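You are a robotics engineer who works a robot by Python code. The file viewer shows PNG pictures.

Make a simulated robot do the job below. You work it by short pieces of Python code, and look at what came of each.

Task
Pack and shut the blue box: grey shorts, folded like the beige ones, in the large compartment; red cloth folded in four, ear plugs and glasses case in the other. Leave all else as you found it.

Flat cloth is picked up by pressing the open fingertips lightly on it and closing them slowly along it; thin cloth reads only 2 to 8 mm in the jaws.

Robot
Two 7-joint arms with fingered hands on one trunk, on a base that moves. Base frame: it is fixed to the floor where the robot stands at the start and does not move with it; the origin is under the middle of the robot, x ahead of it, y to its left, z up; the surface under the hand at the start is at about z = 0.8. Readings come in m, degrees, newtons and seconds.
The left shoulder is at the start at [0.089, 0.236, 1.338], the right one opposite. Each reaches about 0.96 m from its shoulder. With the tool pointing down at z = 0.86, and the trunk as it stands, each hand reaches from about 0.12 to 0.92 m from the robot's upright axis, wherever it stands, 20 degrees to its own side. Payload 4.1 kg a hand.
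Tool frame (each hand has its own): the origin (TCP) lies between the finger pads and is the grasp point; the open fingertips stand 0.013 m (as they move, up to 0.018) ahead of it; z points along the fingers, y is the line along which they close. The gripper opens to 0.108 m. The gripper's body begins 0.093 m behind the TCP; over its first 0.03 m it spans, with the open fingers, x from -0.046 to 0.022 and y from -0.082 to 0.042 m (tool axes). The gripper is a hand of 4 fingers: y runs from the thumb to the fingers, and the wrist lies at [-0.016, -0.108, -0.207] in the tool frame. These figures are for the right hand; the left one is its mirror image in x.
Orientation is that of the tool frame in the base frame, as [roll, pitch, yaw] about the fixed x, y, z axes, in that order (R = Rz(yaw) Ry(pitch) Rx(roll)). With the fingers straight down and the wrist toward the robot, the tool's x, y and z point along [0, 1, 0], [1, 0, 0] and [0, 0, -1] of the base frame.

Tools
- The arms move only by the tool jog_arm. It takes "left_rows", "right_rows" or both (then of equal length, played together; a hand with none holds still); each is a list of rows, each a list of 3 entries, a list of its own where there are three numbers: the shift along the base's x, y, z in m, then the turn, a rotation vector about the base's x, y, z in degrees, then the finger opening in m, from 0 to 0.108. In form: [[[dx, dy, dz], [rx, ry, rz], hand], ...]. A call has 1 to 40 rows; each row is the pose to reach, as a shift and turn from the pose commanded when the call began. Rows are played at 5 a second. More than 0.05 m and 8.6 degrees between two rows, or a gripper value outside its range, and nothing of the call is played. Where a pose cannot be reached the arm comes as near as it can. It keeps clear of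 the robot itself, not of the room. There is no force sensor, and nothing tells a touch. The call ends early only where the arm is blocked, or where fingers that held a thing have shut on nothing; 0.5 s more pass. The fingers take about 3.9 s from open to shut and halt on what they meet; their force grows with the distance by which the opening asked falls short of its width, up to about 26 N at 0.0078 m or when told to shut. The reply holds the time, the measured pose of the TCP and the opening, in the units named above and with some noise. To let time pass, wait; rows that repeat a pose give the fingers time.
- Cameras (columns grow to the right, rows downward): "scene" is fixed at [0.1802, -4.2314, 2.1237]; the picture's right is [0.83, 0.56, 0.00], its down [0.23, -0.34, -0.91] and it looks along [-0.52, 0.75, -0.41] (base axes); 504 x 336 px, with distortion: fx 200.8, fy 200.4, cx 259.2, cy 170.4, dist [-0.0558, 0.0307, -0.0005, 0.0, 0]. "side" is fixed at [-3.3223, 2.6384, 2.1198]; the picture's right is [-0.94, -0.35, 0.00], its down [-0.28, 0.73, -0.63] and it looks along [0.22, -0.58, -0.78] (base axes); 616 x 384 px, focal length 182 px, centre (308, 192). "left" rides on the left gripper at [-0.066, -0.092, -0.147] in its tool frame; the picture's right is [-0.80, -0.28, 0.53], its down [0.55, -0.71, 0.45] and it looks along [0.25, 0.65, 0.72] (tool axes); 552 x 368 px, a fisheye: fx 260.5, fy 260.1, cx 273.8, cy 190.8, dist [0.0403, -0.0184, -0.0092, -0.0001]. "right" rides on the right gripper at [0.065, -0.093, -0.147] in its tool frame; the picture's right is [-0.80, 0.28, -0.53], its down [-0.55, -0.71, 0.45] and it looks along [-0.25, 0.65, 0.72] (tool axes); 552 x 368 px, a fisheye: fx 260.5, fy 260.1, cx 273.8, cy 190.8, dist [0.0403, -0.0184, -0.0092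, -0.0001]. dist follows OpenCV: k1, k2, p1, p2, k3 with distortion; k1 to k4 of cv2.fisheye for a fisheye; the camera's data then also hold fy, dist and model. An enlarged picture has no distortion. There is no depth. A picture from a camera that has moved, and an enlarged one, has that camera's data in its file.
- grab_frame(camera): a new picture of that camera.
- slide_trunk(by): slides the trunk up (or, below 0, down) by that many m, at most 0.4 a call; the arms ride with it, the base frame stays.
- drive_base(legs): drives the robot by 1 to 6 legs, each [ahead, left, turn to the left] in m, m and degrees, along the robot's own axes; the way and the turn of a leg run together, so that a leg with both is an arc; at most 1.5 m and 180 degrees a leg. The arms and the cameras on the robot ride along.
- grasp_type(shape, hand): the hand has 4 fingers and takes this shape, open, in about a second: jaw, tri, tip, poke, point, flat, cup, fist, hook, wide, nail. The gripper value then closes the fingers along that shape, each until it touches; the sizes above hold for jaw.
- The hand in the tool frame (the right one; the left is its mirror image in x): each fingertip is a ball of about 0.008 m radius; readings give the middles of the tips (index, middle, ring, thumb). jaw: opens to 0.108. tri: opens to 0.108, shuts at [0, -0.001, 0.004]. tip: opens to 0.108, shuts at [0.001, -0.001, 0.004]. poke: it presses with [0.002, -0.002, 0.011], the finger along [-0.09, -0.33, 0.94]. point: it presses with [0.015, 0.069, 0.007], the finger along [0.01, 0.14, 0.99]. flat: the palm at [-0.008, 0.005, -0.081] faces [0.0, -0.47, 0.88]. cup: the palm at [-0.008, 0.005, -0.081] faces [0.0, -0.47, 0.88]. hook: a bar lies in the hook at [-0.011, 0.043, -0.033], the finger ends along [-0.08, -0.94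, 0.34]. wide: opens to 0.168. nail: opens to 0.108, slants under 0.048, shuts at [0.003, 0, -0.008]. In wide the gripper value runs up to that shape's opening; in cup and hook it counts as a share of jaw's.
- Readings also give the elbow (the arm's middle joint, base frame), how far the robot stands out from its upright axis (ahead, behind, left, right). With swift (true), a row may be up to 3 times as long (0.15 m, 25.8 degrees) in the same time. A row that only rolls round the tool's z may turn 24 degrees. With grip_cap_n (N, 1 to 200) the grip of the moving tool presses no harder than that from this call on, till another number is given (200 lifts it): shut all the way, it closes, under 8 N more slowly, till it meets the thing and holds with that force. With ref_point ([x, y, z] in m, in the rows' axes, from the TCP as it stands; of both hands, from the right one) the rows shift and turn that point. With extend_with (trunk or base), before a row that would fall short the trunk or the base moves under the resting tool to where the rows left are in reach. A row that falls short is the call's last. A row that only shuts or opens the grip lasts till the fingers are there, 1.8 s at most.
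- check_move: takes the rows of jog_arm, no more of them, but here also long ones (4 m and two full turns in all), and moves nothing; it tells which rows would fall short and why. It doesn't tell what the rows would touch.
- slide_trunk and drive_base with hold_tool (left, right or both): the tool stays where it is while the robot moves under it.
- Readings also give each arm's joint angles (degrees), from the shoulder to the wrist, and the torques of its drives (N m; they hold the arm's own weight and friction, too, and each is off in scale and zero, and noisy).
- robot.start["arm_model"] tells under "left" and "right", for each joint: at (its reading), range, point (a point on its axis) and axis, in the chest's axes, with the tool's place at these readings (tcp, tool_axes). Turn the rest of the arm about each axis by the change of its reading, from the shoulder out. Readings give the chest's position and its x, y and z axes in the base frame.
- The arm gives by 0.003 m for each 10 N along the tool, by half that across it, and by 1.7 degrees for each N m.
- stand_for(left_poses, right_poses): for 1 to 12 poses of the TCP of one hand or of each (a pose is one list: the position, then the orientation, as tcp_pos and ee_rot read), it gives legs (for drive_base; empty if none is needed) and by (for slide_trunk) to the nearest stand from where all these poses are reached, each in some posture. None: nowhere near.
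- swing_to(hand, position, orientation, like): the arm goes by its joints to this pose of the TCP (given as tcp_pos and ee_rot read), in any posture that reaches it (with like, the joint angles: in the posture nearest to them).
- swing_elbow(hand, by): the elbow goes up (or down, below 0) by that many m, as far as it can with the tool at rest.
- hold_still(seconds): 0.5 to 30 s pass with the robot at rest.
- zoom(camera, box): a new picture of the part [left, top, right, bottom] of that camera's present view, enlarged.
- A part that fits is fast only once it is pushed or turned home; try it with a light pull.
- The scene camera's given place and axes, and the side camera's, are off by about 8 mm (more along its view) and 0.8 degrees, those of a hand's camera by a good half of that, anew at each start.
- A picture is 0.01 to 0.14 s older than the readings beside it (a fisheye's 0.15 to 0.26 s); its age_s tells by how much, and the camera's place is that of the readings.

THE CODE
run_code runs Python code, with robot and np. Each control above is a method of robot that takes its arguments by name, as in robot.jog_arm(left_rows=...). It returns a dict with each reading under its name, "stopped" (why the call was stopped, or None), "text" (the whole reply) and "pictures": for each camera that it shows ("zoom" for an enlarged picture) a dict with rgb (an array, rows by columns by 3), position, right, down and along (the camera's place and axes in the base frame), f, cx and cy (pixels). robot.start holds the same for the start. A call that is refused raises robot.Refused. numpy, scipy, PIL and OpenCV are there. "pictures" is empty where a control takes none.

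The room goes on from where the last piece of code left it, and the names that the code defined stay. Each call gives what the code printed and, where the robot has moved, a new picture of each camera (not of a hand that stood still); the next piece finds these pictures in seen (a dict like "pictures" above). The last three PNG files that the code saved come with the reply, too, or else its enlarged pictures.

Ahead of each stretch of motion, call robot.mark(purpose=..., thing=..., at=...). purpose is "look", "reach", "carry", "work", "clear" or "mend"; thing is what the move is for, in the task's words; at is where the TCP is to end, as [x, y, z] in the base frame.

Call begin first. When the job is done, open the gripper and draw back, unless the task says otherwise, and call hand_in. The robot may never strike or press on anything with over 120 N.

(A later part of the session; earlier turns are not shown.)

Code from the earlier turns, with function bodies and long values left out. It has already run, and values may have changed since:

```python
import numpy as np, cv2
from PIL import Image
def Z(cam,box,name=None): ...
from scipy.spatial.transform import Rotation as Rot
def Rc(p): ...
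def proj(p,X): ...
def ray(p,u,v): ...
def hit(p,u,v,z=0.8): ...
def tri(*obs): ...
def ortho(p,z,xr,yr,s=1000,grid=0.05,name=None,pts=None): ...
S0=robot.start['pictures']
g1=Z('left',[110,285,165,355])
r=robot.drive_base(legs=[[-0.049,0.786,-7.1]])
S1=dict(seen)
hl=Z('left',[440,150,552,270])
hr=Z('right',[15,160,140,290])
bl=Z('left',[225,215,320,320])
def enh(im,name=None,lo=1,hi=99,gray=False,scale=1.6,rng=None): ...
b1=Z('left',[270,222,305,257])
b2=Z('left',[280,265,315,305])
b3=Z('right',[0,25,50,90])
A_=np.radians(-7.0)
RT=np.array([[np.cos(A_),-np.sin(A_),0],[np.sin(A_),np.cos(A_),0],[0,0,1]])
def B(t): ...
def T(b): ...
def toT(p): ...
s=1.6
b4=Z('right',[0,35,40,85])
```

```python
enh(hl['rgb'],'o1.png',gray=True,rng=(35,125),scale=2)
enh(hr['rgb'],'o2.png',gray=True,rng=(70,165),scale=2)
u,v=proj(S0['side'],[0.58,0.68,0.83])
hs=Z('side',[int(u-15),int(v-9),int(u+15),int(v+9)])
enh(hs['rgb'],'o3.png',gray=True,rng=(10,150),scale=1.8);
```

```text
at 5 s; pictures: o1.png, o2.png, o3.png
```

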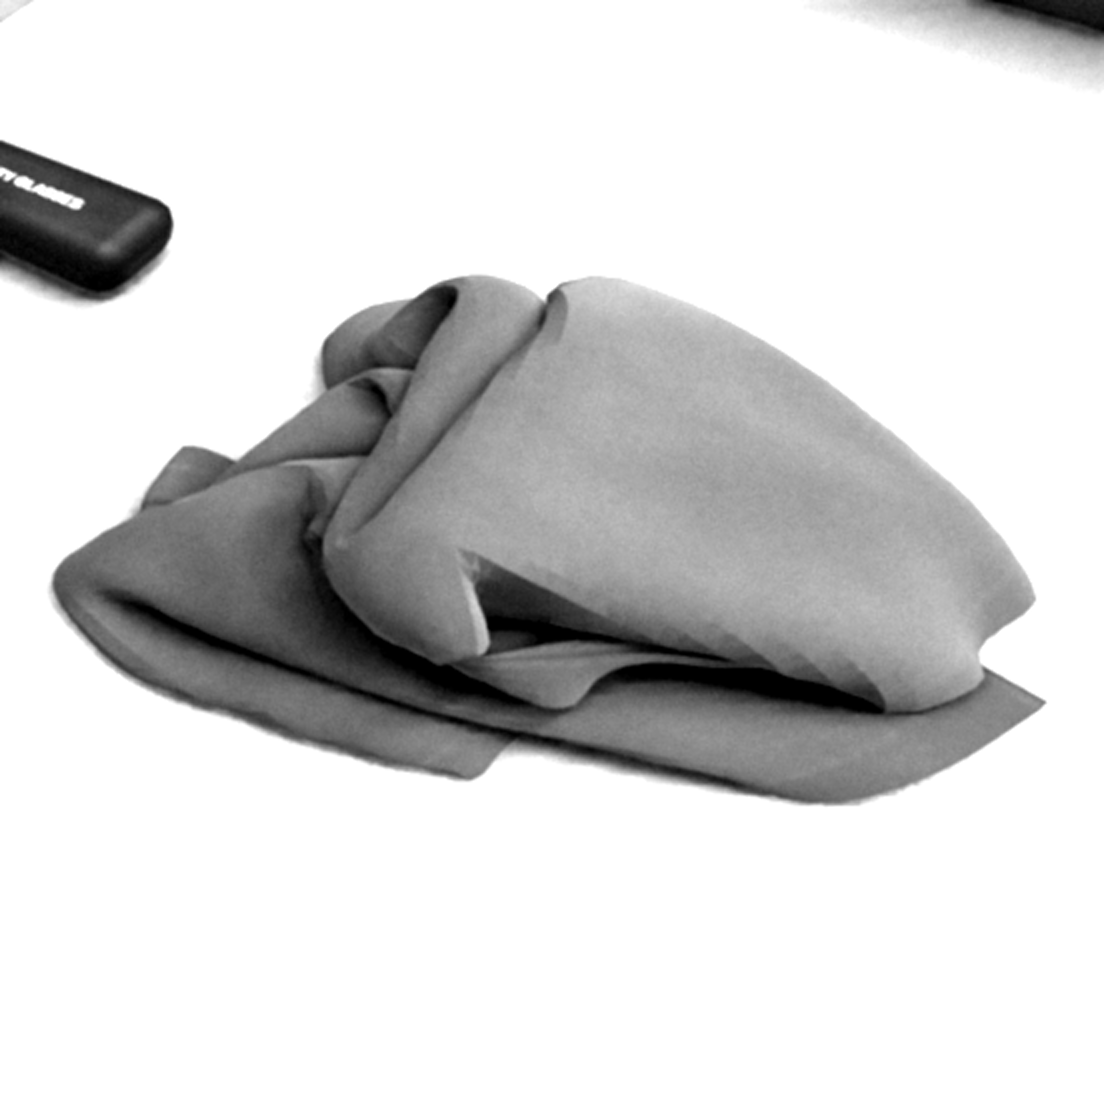

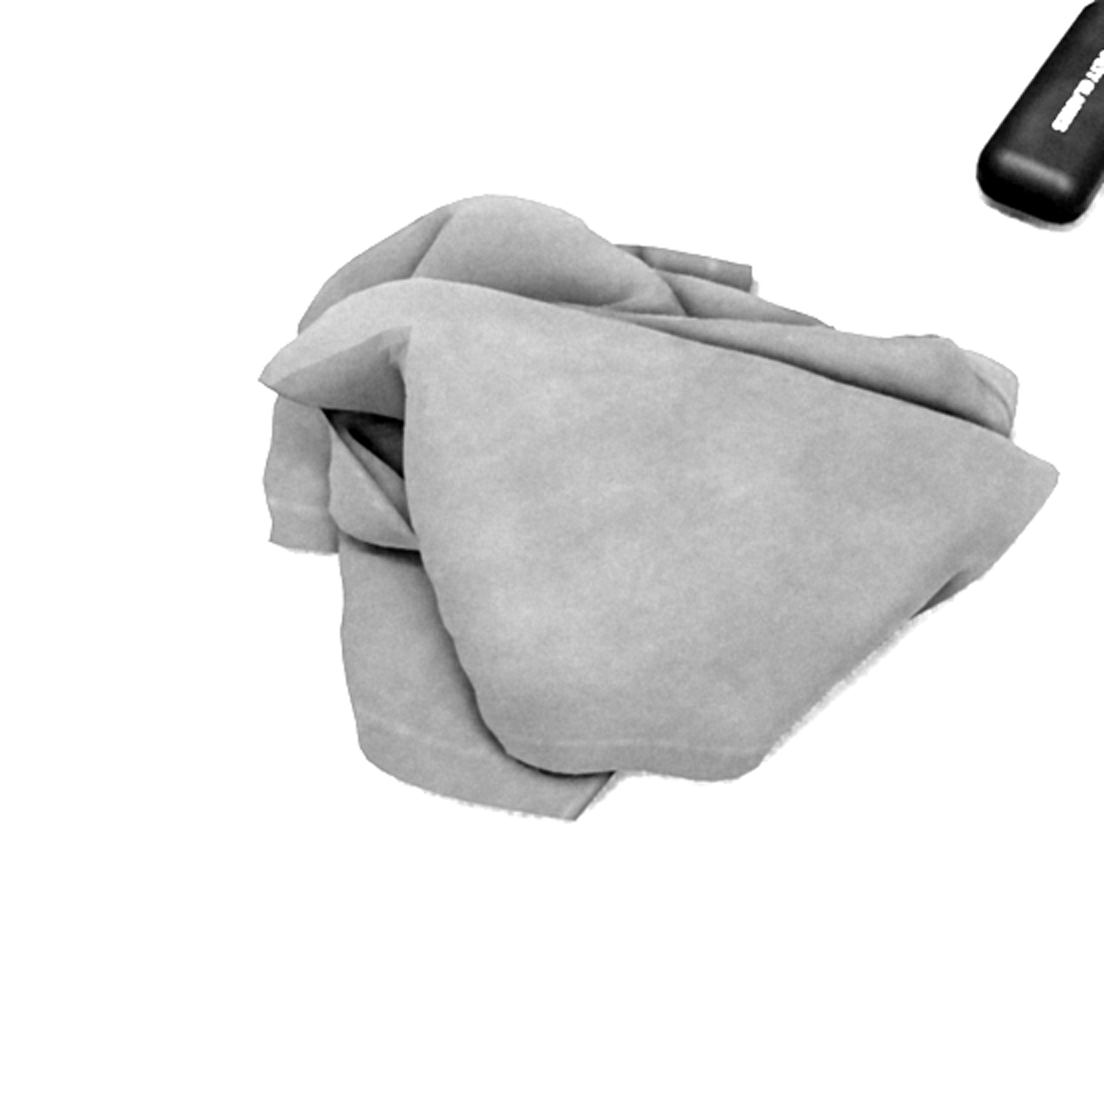

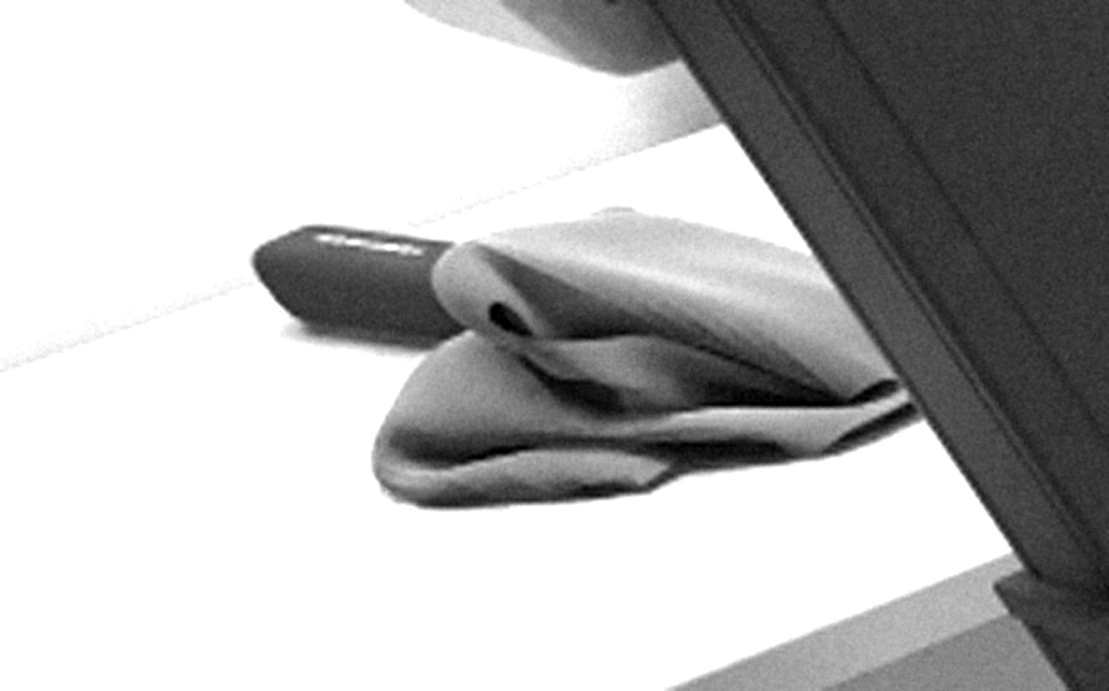

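```python
def ZA(cam,box,n=4):
    ps=[Z(cam,box) for i in range(n)]
    p=dict(ps[0]); p['f32']=np.mean([q['rgb'].astype(np.float32) for q in ps],0); p['rgb']=p['f32'].round().astype(np.uint8)
    return p
def loc(im,name=None,sig=12,gain=7,scale=1.8):
    x=im.astype(np.float32).mean(2); x=cv2.GaussianBlur(x,(0,0),0.8)
    bl_=cv2.bilateralFilter(x,-1,12,sig)
    y=np.clip(128+0.8*(bl_-np.median(x))+gain*(x-bl_),0,255).astype(np.uint8)
    y=cv2.resize(y,None,fx=scale,fy=scale,interpolation=cv2.INTER_CUBIC)
    if name: Image.fromarray(y).save(name)
    return y
def boxof(cam,p,pts,m=0):
    uv=np.array([proj(seen[cam],np.array(p['position'])+ray(p,*q)) for q in pts])
    return [int(uv[:,0].min()-m),int(uv[:,1].min()-m),int(uv[:,0].max()+m+1),int(uv[:,1].max()+m+1)]
print(boxof('right',hr,[(120,90),(540,420),(120,420),(540,90)]),boxof('left',hl,[(20,130),(530,410),(20,410),(530,130)]))
q1=ZA('right',[22,165,133,287]); loc(q1['f32'],'o1.png',scale=2.2)
q2=ZA('left',[448,185,510,265]); loc(q2['f32'],'o2.png')
q3=ZA('left',[495,190,552,265]); loc(q3['f32'],'o3.png');
```

```text
[22, 157, 143, 305] [441, 152, 557, 284]
at 5 s; pictures: o1.png, o2.png, o3.png
```

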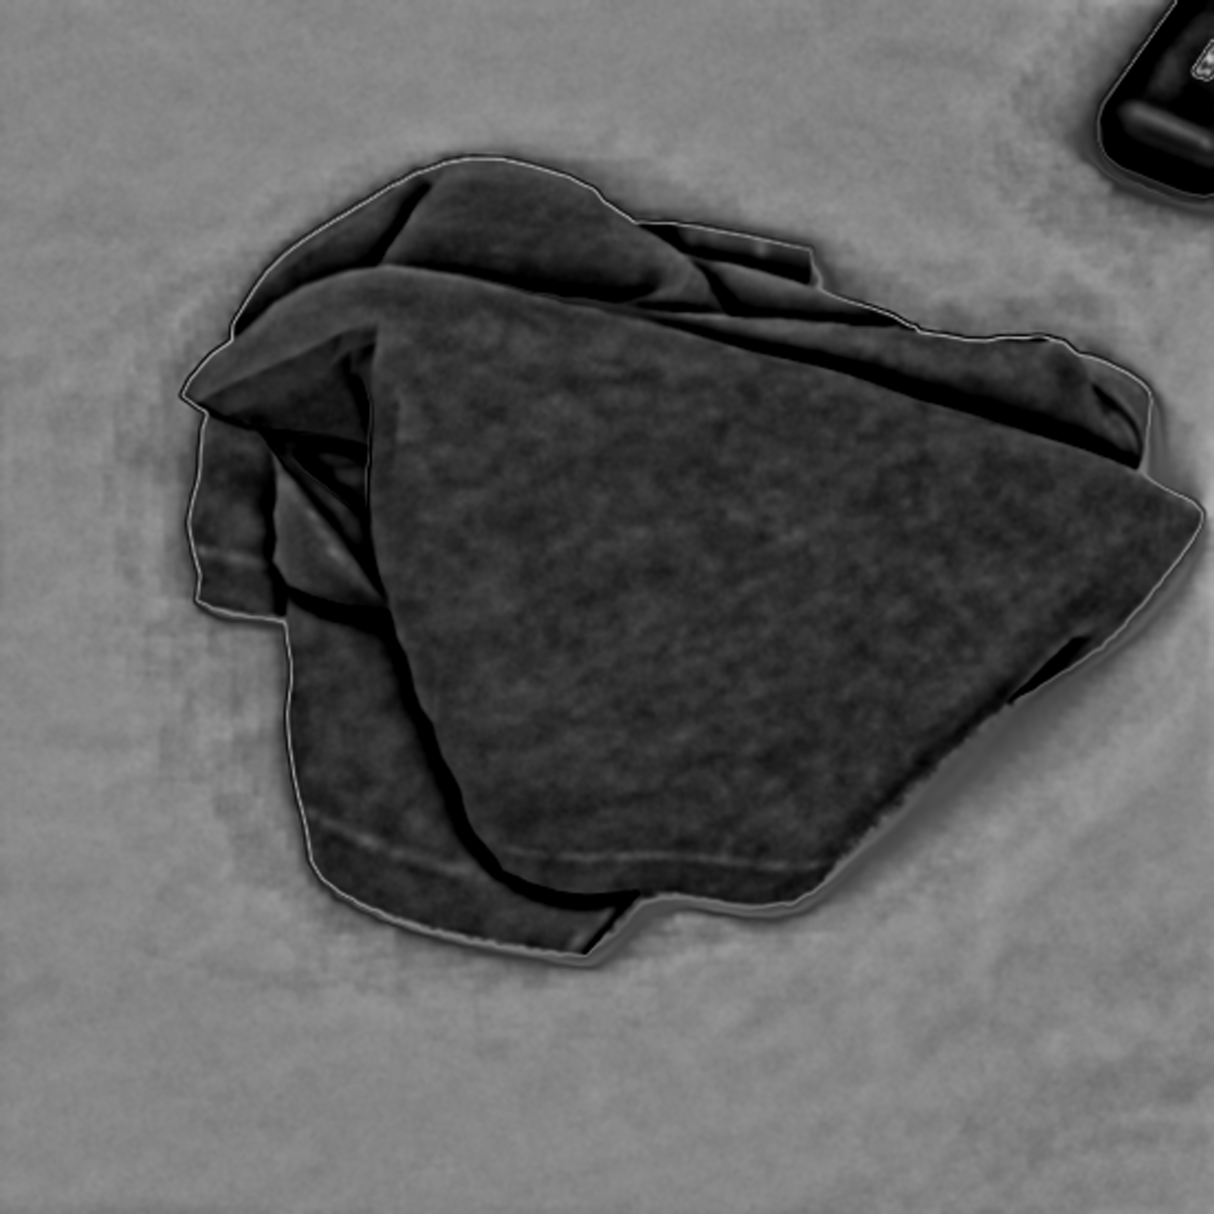

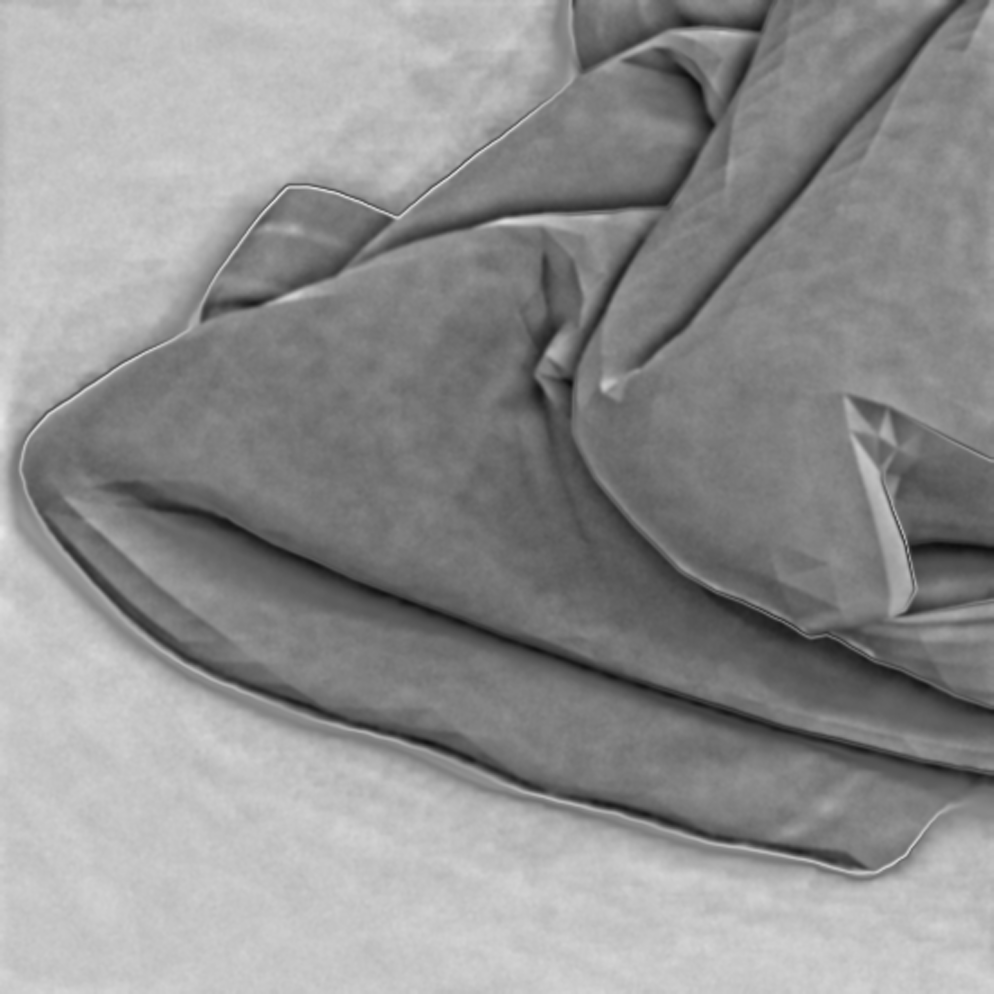

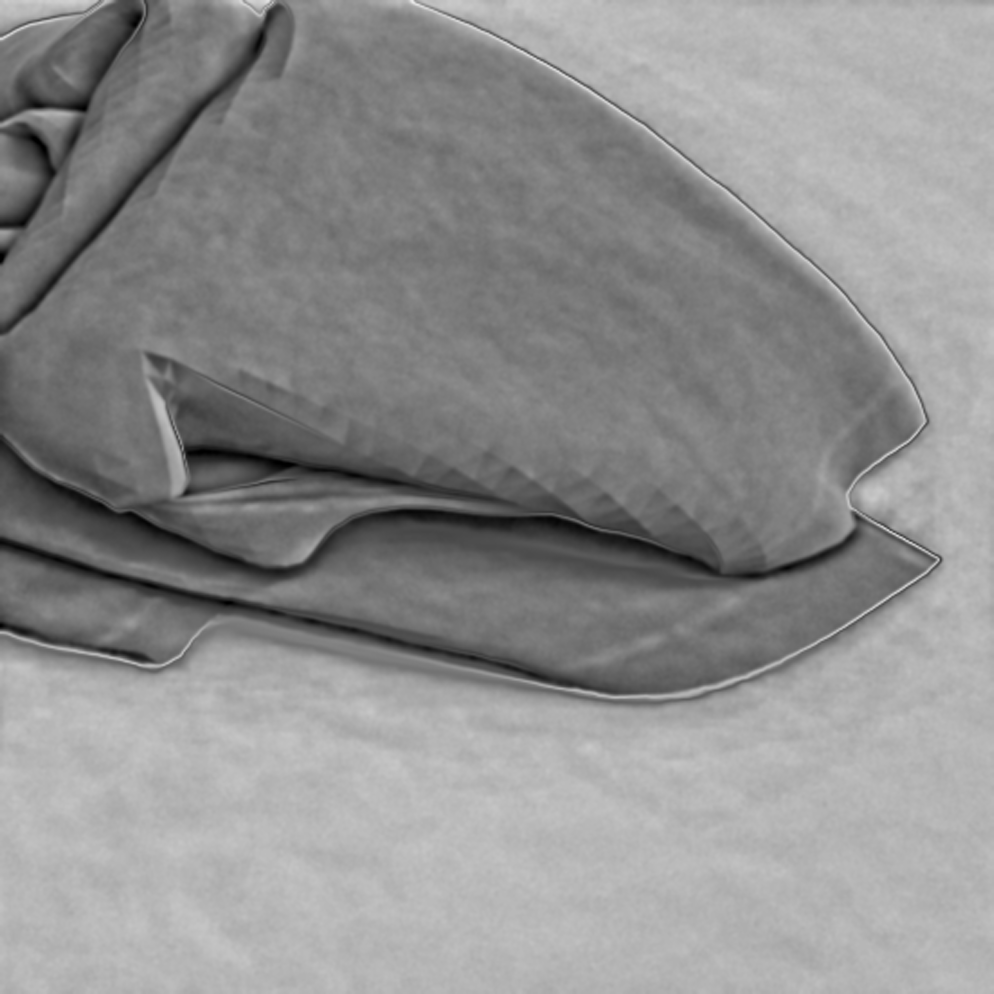

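```python
L=toT(hl); Rr=toT(hr)
P={'p2corner':((1046,702),(574,820)),'p3corner':((475,779),(270,541)),'p4corner':((184,447),(751,266)),'p1right':((1034,597),(757,768)),
'p1left':((885,711),(508,752)),'tipL':((487,650),(260,379)),'notch':((457,548),(410,327)),'farR':((570,282),(1058,474)),'p2left':((835,804),(366,757)),'midflap':((565,708),(338,528))}
for k,(l,r_) in P.items():
    print(k,tri((L,l[0]/2,l[1]/2),(Rr,r_[0]/2,r_[1]/2)))
ortho(toT(q1),0.82,(0.3,0.72),(0.52,0.97),s=2000,name='o1.png')
ortho(L,0.82,(0.3,0.72),(0.52,0.97),s=2000,name='o2.png')
i1=ortho(toT(S1['left']),0.80,(0.1,1.0),(0.3,1.6),s=600,grid=0.1)
i2=ortho(toT(S1['right']),0.80,(0.1,1.0),(0.3,1.6),s=600,grid=0.1)
Image.fromarray(np.vstack([i1,i2])).save('o3.png')
```

```text
p2corner (array([0.3898, 0.6419, 0.8089]), array([0.0032, 0.0032]))
p3corner (array([0.4306, 0.7885, 0.8048]), array([0.0035, 0.0035]))
p4corner (array([0.6063, 0.7607, 0.8085]), array([0.0027, 0.0027]))
p1right (array([0.4226, 0.6064, 0.8005]), array([0.0077, 0.0077]))
p1left (array([0.402 , 0.6755, 0.8099]), array([0.002, 0.002]))
tipL (array([0.4625, 0.7845, 0.9026]), array([0.0033, 0.0033]))
notch (array([0.4942, 0.7668, 0.9137]), array([0.0024, 0.0024]))
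farR (array([0.5905, 0.5892, 0.8074]), array([0.0019, 0.0019]))
p2left (array([0.3838, 0.7098, 0.8034]), array([0.0037, 0.0037]))
midflap (array([0.4396, 0.7597, 0.8449]), array([0.0033, 0.0033]))
at 5 s; pictures: o1.png, o2.png, o3.png
```

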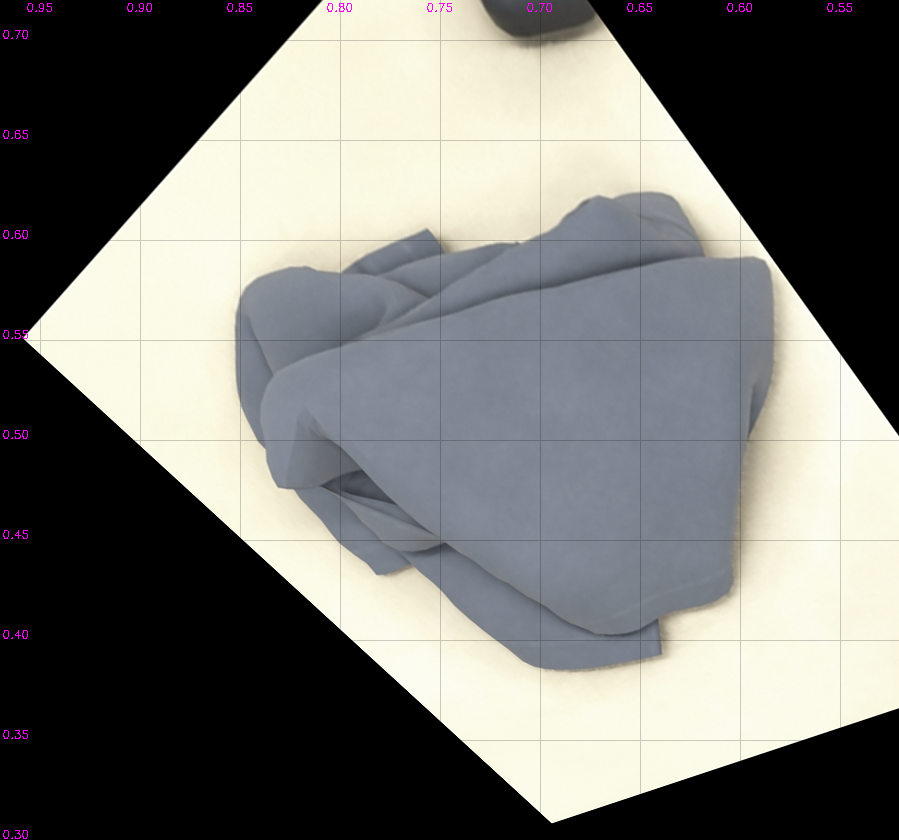

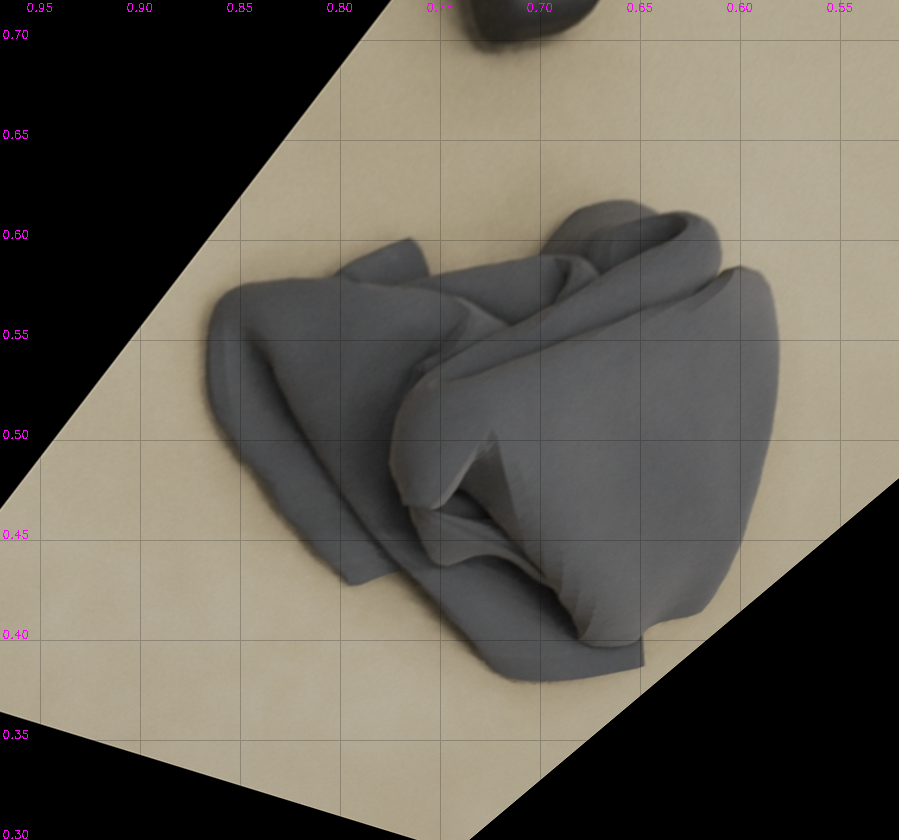

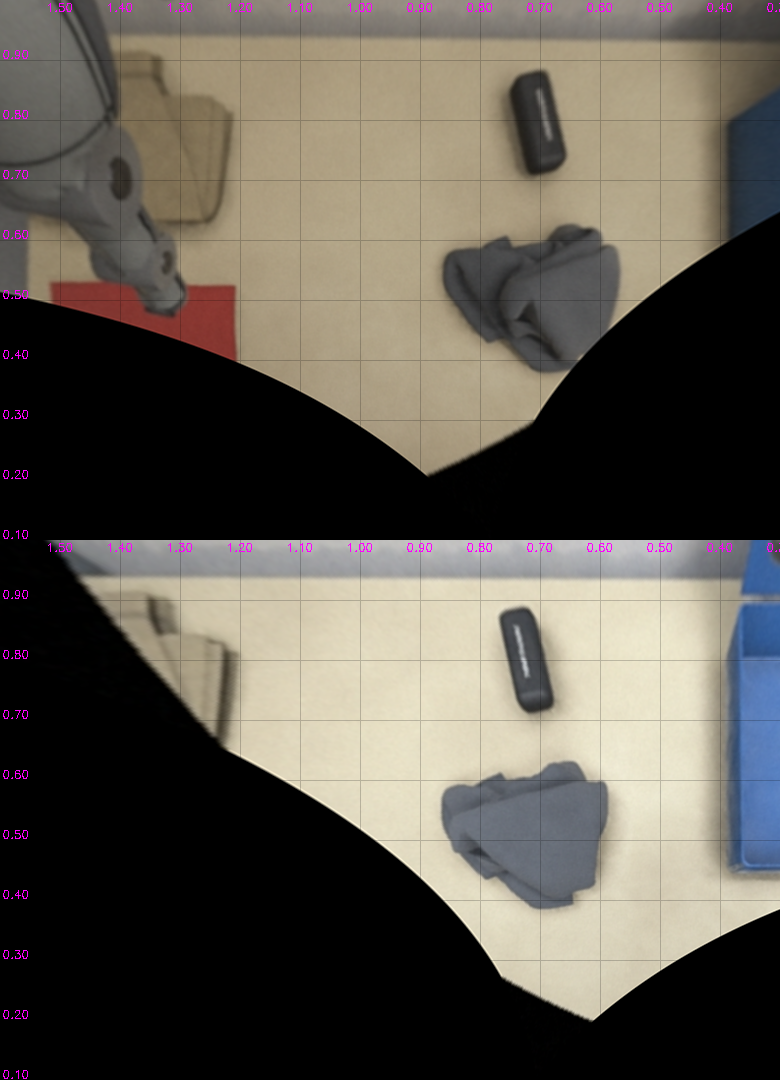

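```python
q4=ZA('left',[235,218,312,300],6); loc(q4['f32'],'o1.png',gain=14)
q5=ZA('right',[25,225,95,290],6); loc(q5['f32'],'o2.png',gain=10)
AM=robot.start['arm_model']
def fk_chest(hand,q,allpts=False):
    m=AM[hand]; R=np.eye(3); t=np.zeros(3); pts=[];axs=[]
    for i in range(7):
        pt=R@np.array(m['point'][i])+t; ax=R@np.array(m['axis'][i]); ax/=np.linalg.norm(ax)
        pts.append(pt);axs.append(ax)
        Ri=Rot.from_rotvec(ax*np.radians(q[i]-m['at'][i])).as_matrix()
        R=Ri@R; t=Ri@(t-pt)+pt
    p=R@np.array(m['tcp'])+t; Rt=R@np.array(m['tool_axes']).T
    return (p,Rt,np.array(pts),np.array(axs)) if allpts else (p,Rt)
def fk(hand,q,r):
    C=np.array(r['chest axes']); 
    p,Rt=fk_chest(hand,q); return C,p,Rt
for h in ('left','right'):
    C,p,Rt=fk(h,r[h+'_joint angles'],r)
    print(C@p+r['chest position'],C.T@p+r['chest position'],r[h+'_tcp_pos'])
```

```text
[0.56108376 1.13997301 1.29454509] [0.62921533 0.99979765 1.29011554] [0.6337, 0.9988, 1.2876]
[0.61257719 0.51636005 1.25865195] [0.53411349 0.381308   1.25463063] [0.5386, 0.3803, 1.2517]
at 5 s; pictures: o1.png, o2.png
```

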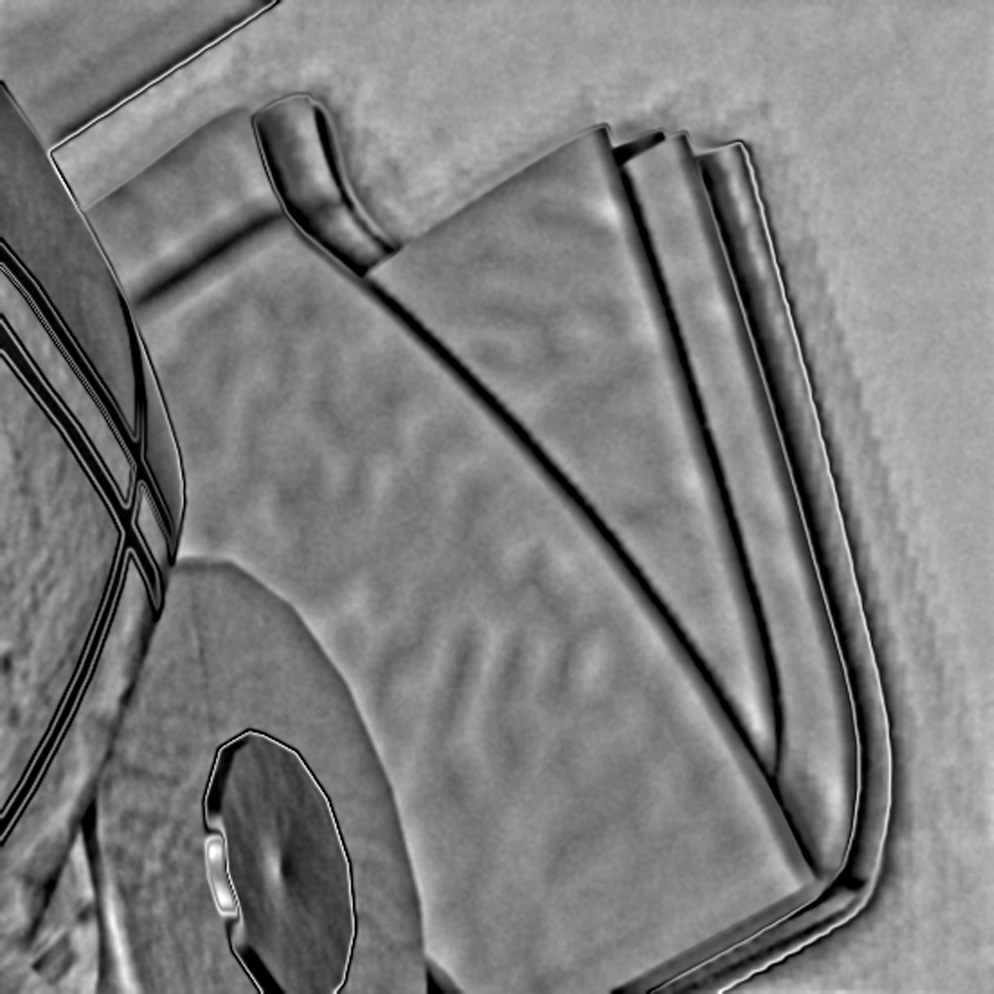

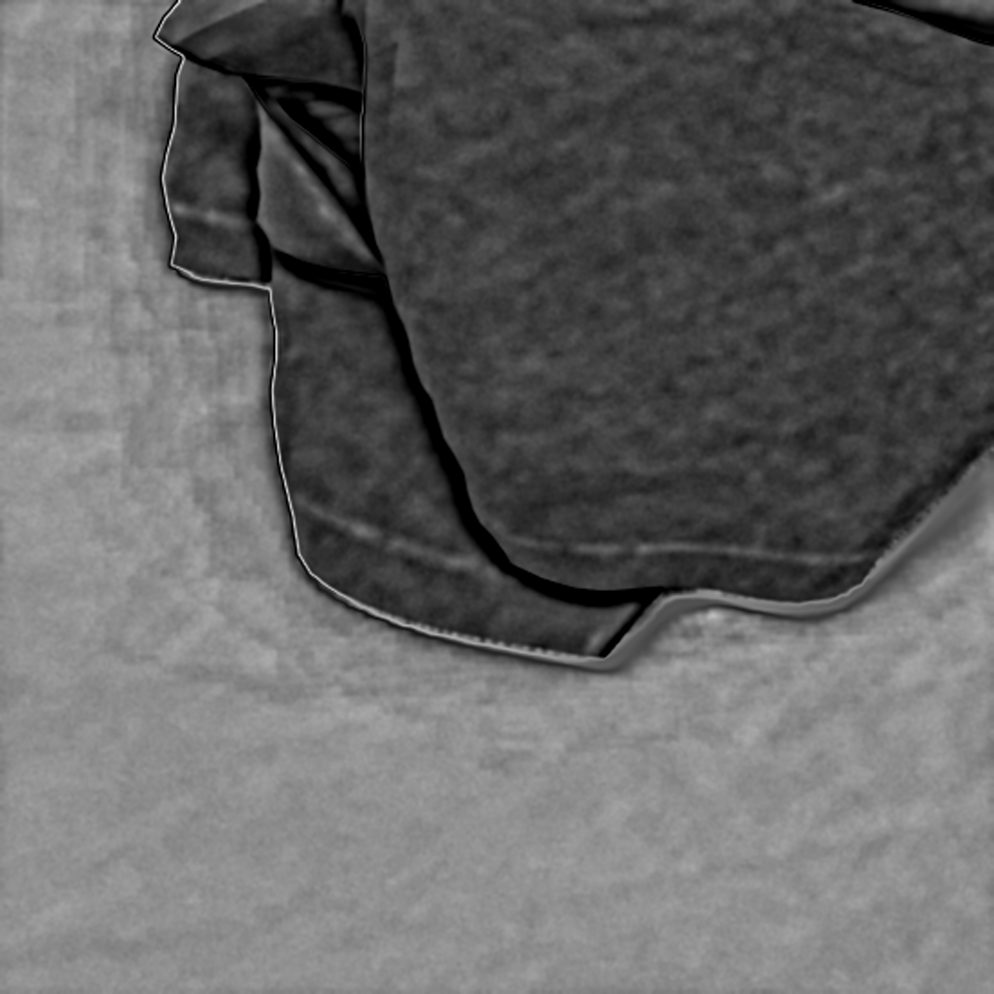

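```python
from scipy.spatial.transform import Slerp
from scipy.interpolate import PchipInterpolator
R0=np.array([[0,1,0],[1,0,0],[0,0,-1.]]).T
def ori(yaw=0,tilt=0,lean=0):
    return Rot.from_euler('z',yaw,degrees=True).as_matrix()@Rot.from_euler('y',-tilt,degrees=True).as_matrix()@Rot.from_euler('x',lean,degrees=True).as_matrix()@R0
CMD={}
def meas(r,h): return T(r[h+'_tcp_pos']), RT.T@Rot.from_euler('xyz',r[h+'_ee_rot'],degrees=True).as_matrix()
def sync(r,hands=('left','right'),op=None):
    global last
    last=r
    for h in hands:
        p,R=meas(r,h); o=CMD[h][2] if h in CMD else 0.108
        CMD[h]=[p,R,o]
sync(r)
def path(h,wps,step=0.045,ang=7.5,n=None,ease=True,start=None):
    """smooth path through waypoints (pos,R,open); None keeps the value before"""
    st=start or CMD[h]
    Ps=[np.array(st[0],float)];Rs=[st[1]];Os=[st[2]]
    for w in wps:
        Ps.append(Ps[-1] if w[0] is None else np.array(w[0],float)); Rs.append(Rs[-1] if w[1] is None else w[1]); Os.append(Os[-1] if w[2] is None else w[2])
    Ps=np.array(Ps); RR=Rot.from_matrix(np.array(Rs))
    dur=[max(np.linalg.norm(Ps[i+1]-Ps[i])/step,np.degrees((RR[i+1]*RR[i].inv()).magnitude())/ang,abs(Os[i+1]-Os[i])/0.012,0.3) for i in range(len(wps))]
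    ts=np.r_[0,np.cumsum(dur)]
    fP=PchipInterpolator(ts,Ps); fR=Slerp(ts,RR)
    N=n or max(1,int(np.ceil(ts[-1])))
    while True:
        s=np.arange(0,N+1)/N
        if ease and N>3:
            w=np.ones(N); w[0]=w[-1]=0.5
            s=np.r_[0,np.cumsum(w)]/w.sum()
        t=np.clip(s*ts[-1],0,ts[-1]); pp=fP(t); rr=fR(t); oo=np.interp(t,ts,Os)
        ok=np.linalg.norm(np.diff(pp,axis=0),axis=1).max()<=min(0.0495,step*1.15) and np.degrees((rr[1:]*rr[:-1].inv()).magnitude()).max()<=8.5
        if ok or n: break
        N+=1
    return [[pp[i],rr[i].as_matrix(),float(oo[i])] for i in range(1,N+1)]
def both(lw,rw,**k):
    n=max(len(path('left',lw,**k)),len(path('right',rw,**k)))
    return path('left',lw,n=n,**k),path('right',rw,n=n,**k)
def rows(h,tr):
    p0,Q0,_=CMD[h]
    return [[B(p-p0).round(5).tolist(),B(Rot.from_matrix(R@Q0.T).as_rotvec(degrees=True)).round(3).tolist(),float(np.clip(round(o,4),0,0.168))] for p,R,o in tr]
def check(left=None,right=None):
    k={}
    if left: k['left_rows']=rows('left',left)
    if right: k['right_rows']=rows('right',right)
    c=robot.check_move(**k); print('CHECK',c['text']); return c
LOG=[]
def show(r,hands=('left','right')):
    for h in hands:
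        p,R=meas(r,h)
        print(h,'T',p.round(4),'err',(p-CMD[h][0]).round(4),'rot err %.1f'%np.degrees(Rot.from_matrix(R@CMD[h][1].T).magnitude()),'w',r[h+'_gripper_width'],'q',r[h+'_joint angles'],'tq',r[h+'_joint torques'],'elbow',T(r[h+'_elbow']).round(2))
    print('t',r['time_s'],'stopped',r['stopped'])
def play(left=None,right=None,quiet=False,**kw):
    global last
    tr={h:t for h,t in (('left',left),('right',right)) if t}
    n=max(len(t) for t in tr.values())
    for h in tr: tr[h]=list(tr[h])+[tr[h][-1]]*(n-len(tr[h]))
    for i in range(0,n,40):
        r=robot.jog_arm(**{h+'_rows':rows(h,t[i:i+40]) for h,t in tr.items()},**kw); last=r; LOG.append(r)
        for h,t in tr.items(): CMD[h]=list(t[min(i+39,n-1)])
        off=max(np.linalg.norm(meas(r,h)[0]-CMD[h][0]) for h in tr)
        if r['stopped'] or off>0.015:
            print('!!',r['text']); show(r,tuple(tr)); return r
    if not quiet: show(r,tuple(tr))
    return r
lt,rt=both([((0.45,1.0,1.02),ori(-35),0.06)],[((0.44,0.58,1.08),None,0.08),((0.39,0.63,0.95),ori(0),0.06)])
print(len(lt)); check(lt,rt)
```

```text
9
CHECK every row is in reach
left fingertips at the last pose, as now bent (base frame): [[0.606, 0.89, 1.017], [0.619, 0.904, 1.017], [0.632, 0.917, 1.021], [0.526, 0.984, 1.019]]
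right fingertips at the last pose, as now bent (base frame): [[0.524, 0.579, 0.947], [0.523, 0.56, 0.947], [0.521, 0.542, 0.951], [0.401, 0.578, 0.949]]
at 5 s; pictures: scene, side
```

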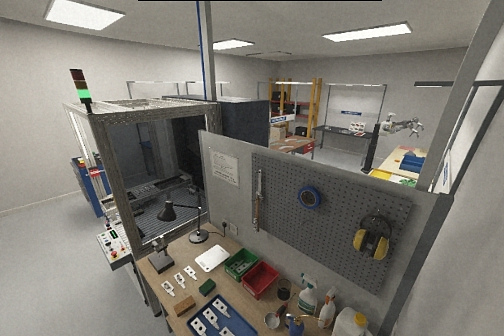

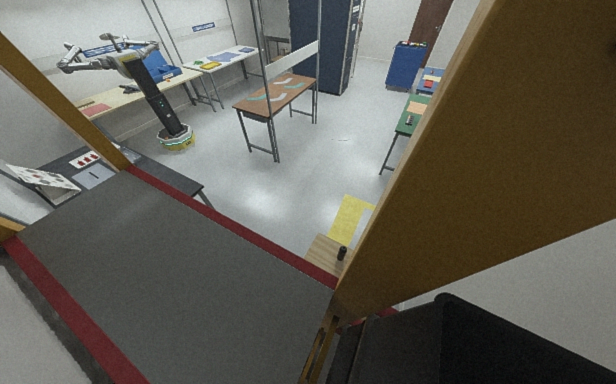

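```python
robot.mark(purpose='reach',thing='grey shorts',at=B([0.40,0.65,0.82]).tolist())
r=play(right=path('right',[((0.44,0.57,1.09),None,0.08),((0.39,0.635,0.95),ori(0),0.055)]))
print(r['right_fingertips'])
S2=robot.grab_frame(camera='right')['pictures']['right']
def zbox(p,X,half):
    u,v=proj(p,B(X)); H,W=p['rgb'].shape[:2]
    return [int(max(0,u-half)),int(max(0,v-half)),int(min(W,u+half)),int(min(H,v+half))]
w1=ZA('right',zbox(S2,[0.47,0.72,0.84],130),2)
enh(w1['rgb'],'o1.png',gray=True,rng=(40,190),scale=2);
```

```text
right T [0.3889 0.6341 0.9514] err [-0.0011 -0.0009  0.0014] rot err 0.3 w 0.055 q [35.2, 48.2, -70.3, 135.7, 10.8, -92.0, 86.0] tq [15.64, 11.15, 6.68, 6.74, -1.69, 0.26, 0.0] elbow [0.19 0.29 1.12]
t 7.6 stopped None
[[0.0093, 0.0352, 0.0041], [-0.0108, 0.0348, 0.0043], [-0.027, 0.0354, -0.0005], [-0.0029, -0.0357, 0.0039]]
at 8 s; pictures: scene, right, side, o1.png
```

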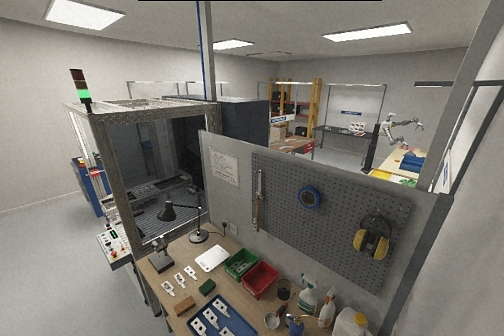

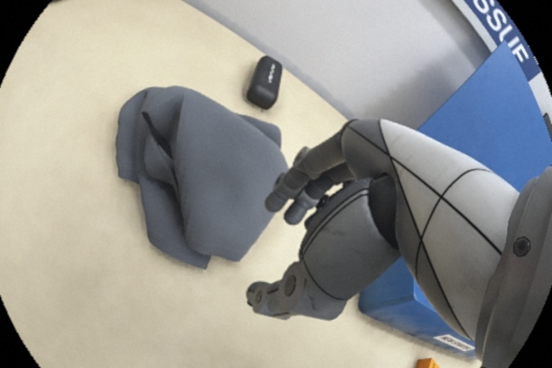

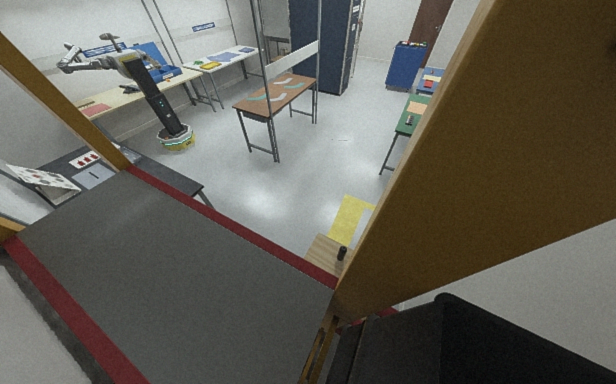

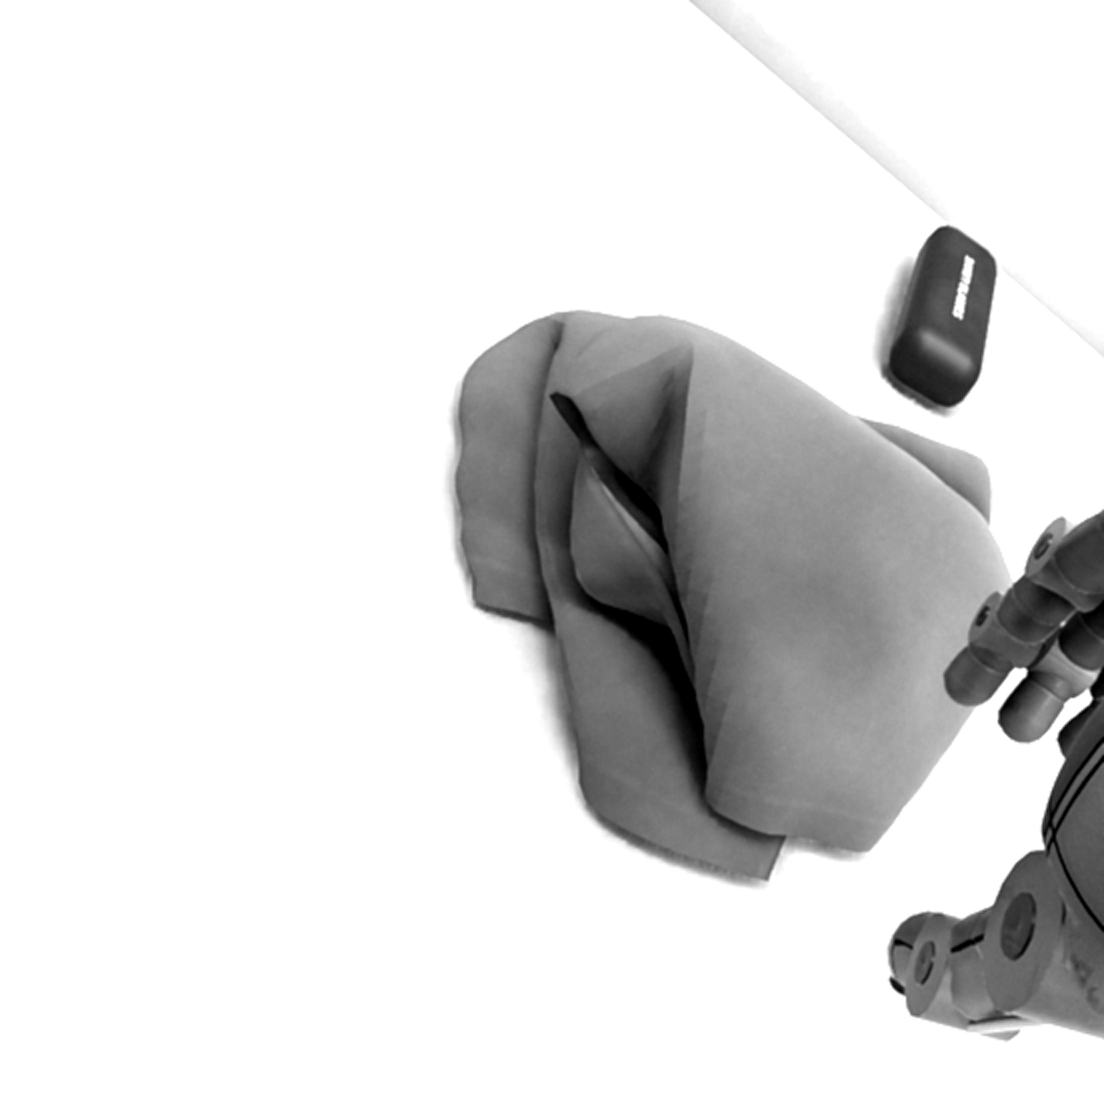

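```python
w2=ZA('right',[140,195,260,285],3); enh(w2['rgb'],'o1.png',gray=True,rng=(50,160),scale=2)
w3=ZA('right',[105,85,215,215],3); enh(w3['rgb'],'o2.png',gray=True,rng=(20,150),scale=2)
loc(w2['f32'],'o3.png',gain=8);
```

```text
at 8 s; pictures: o1.png, o2.png, o3.png
```

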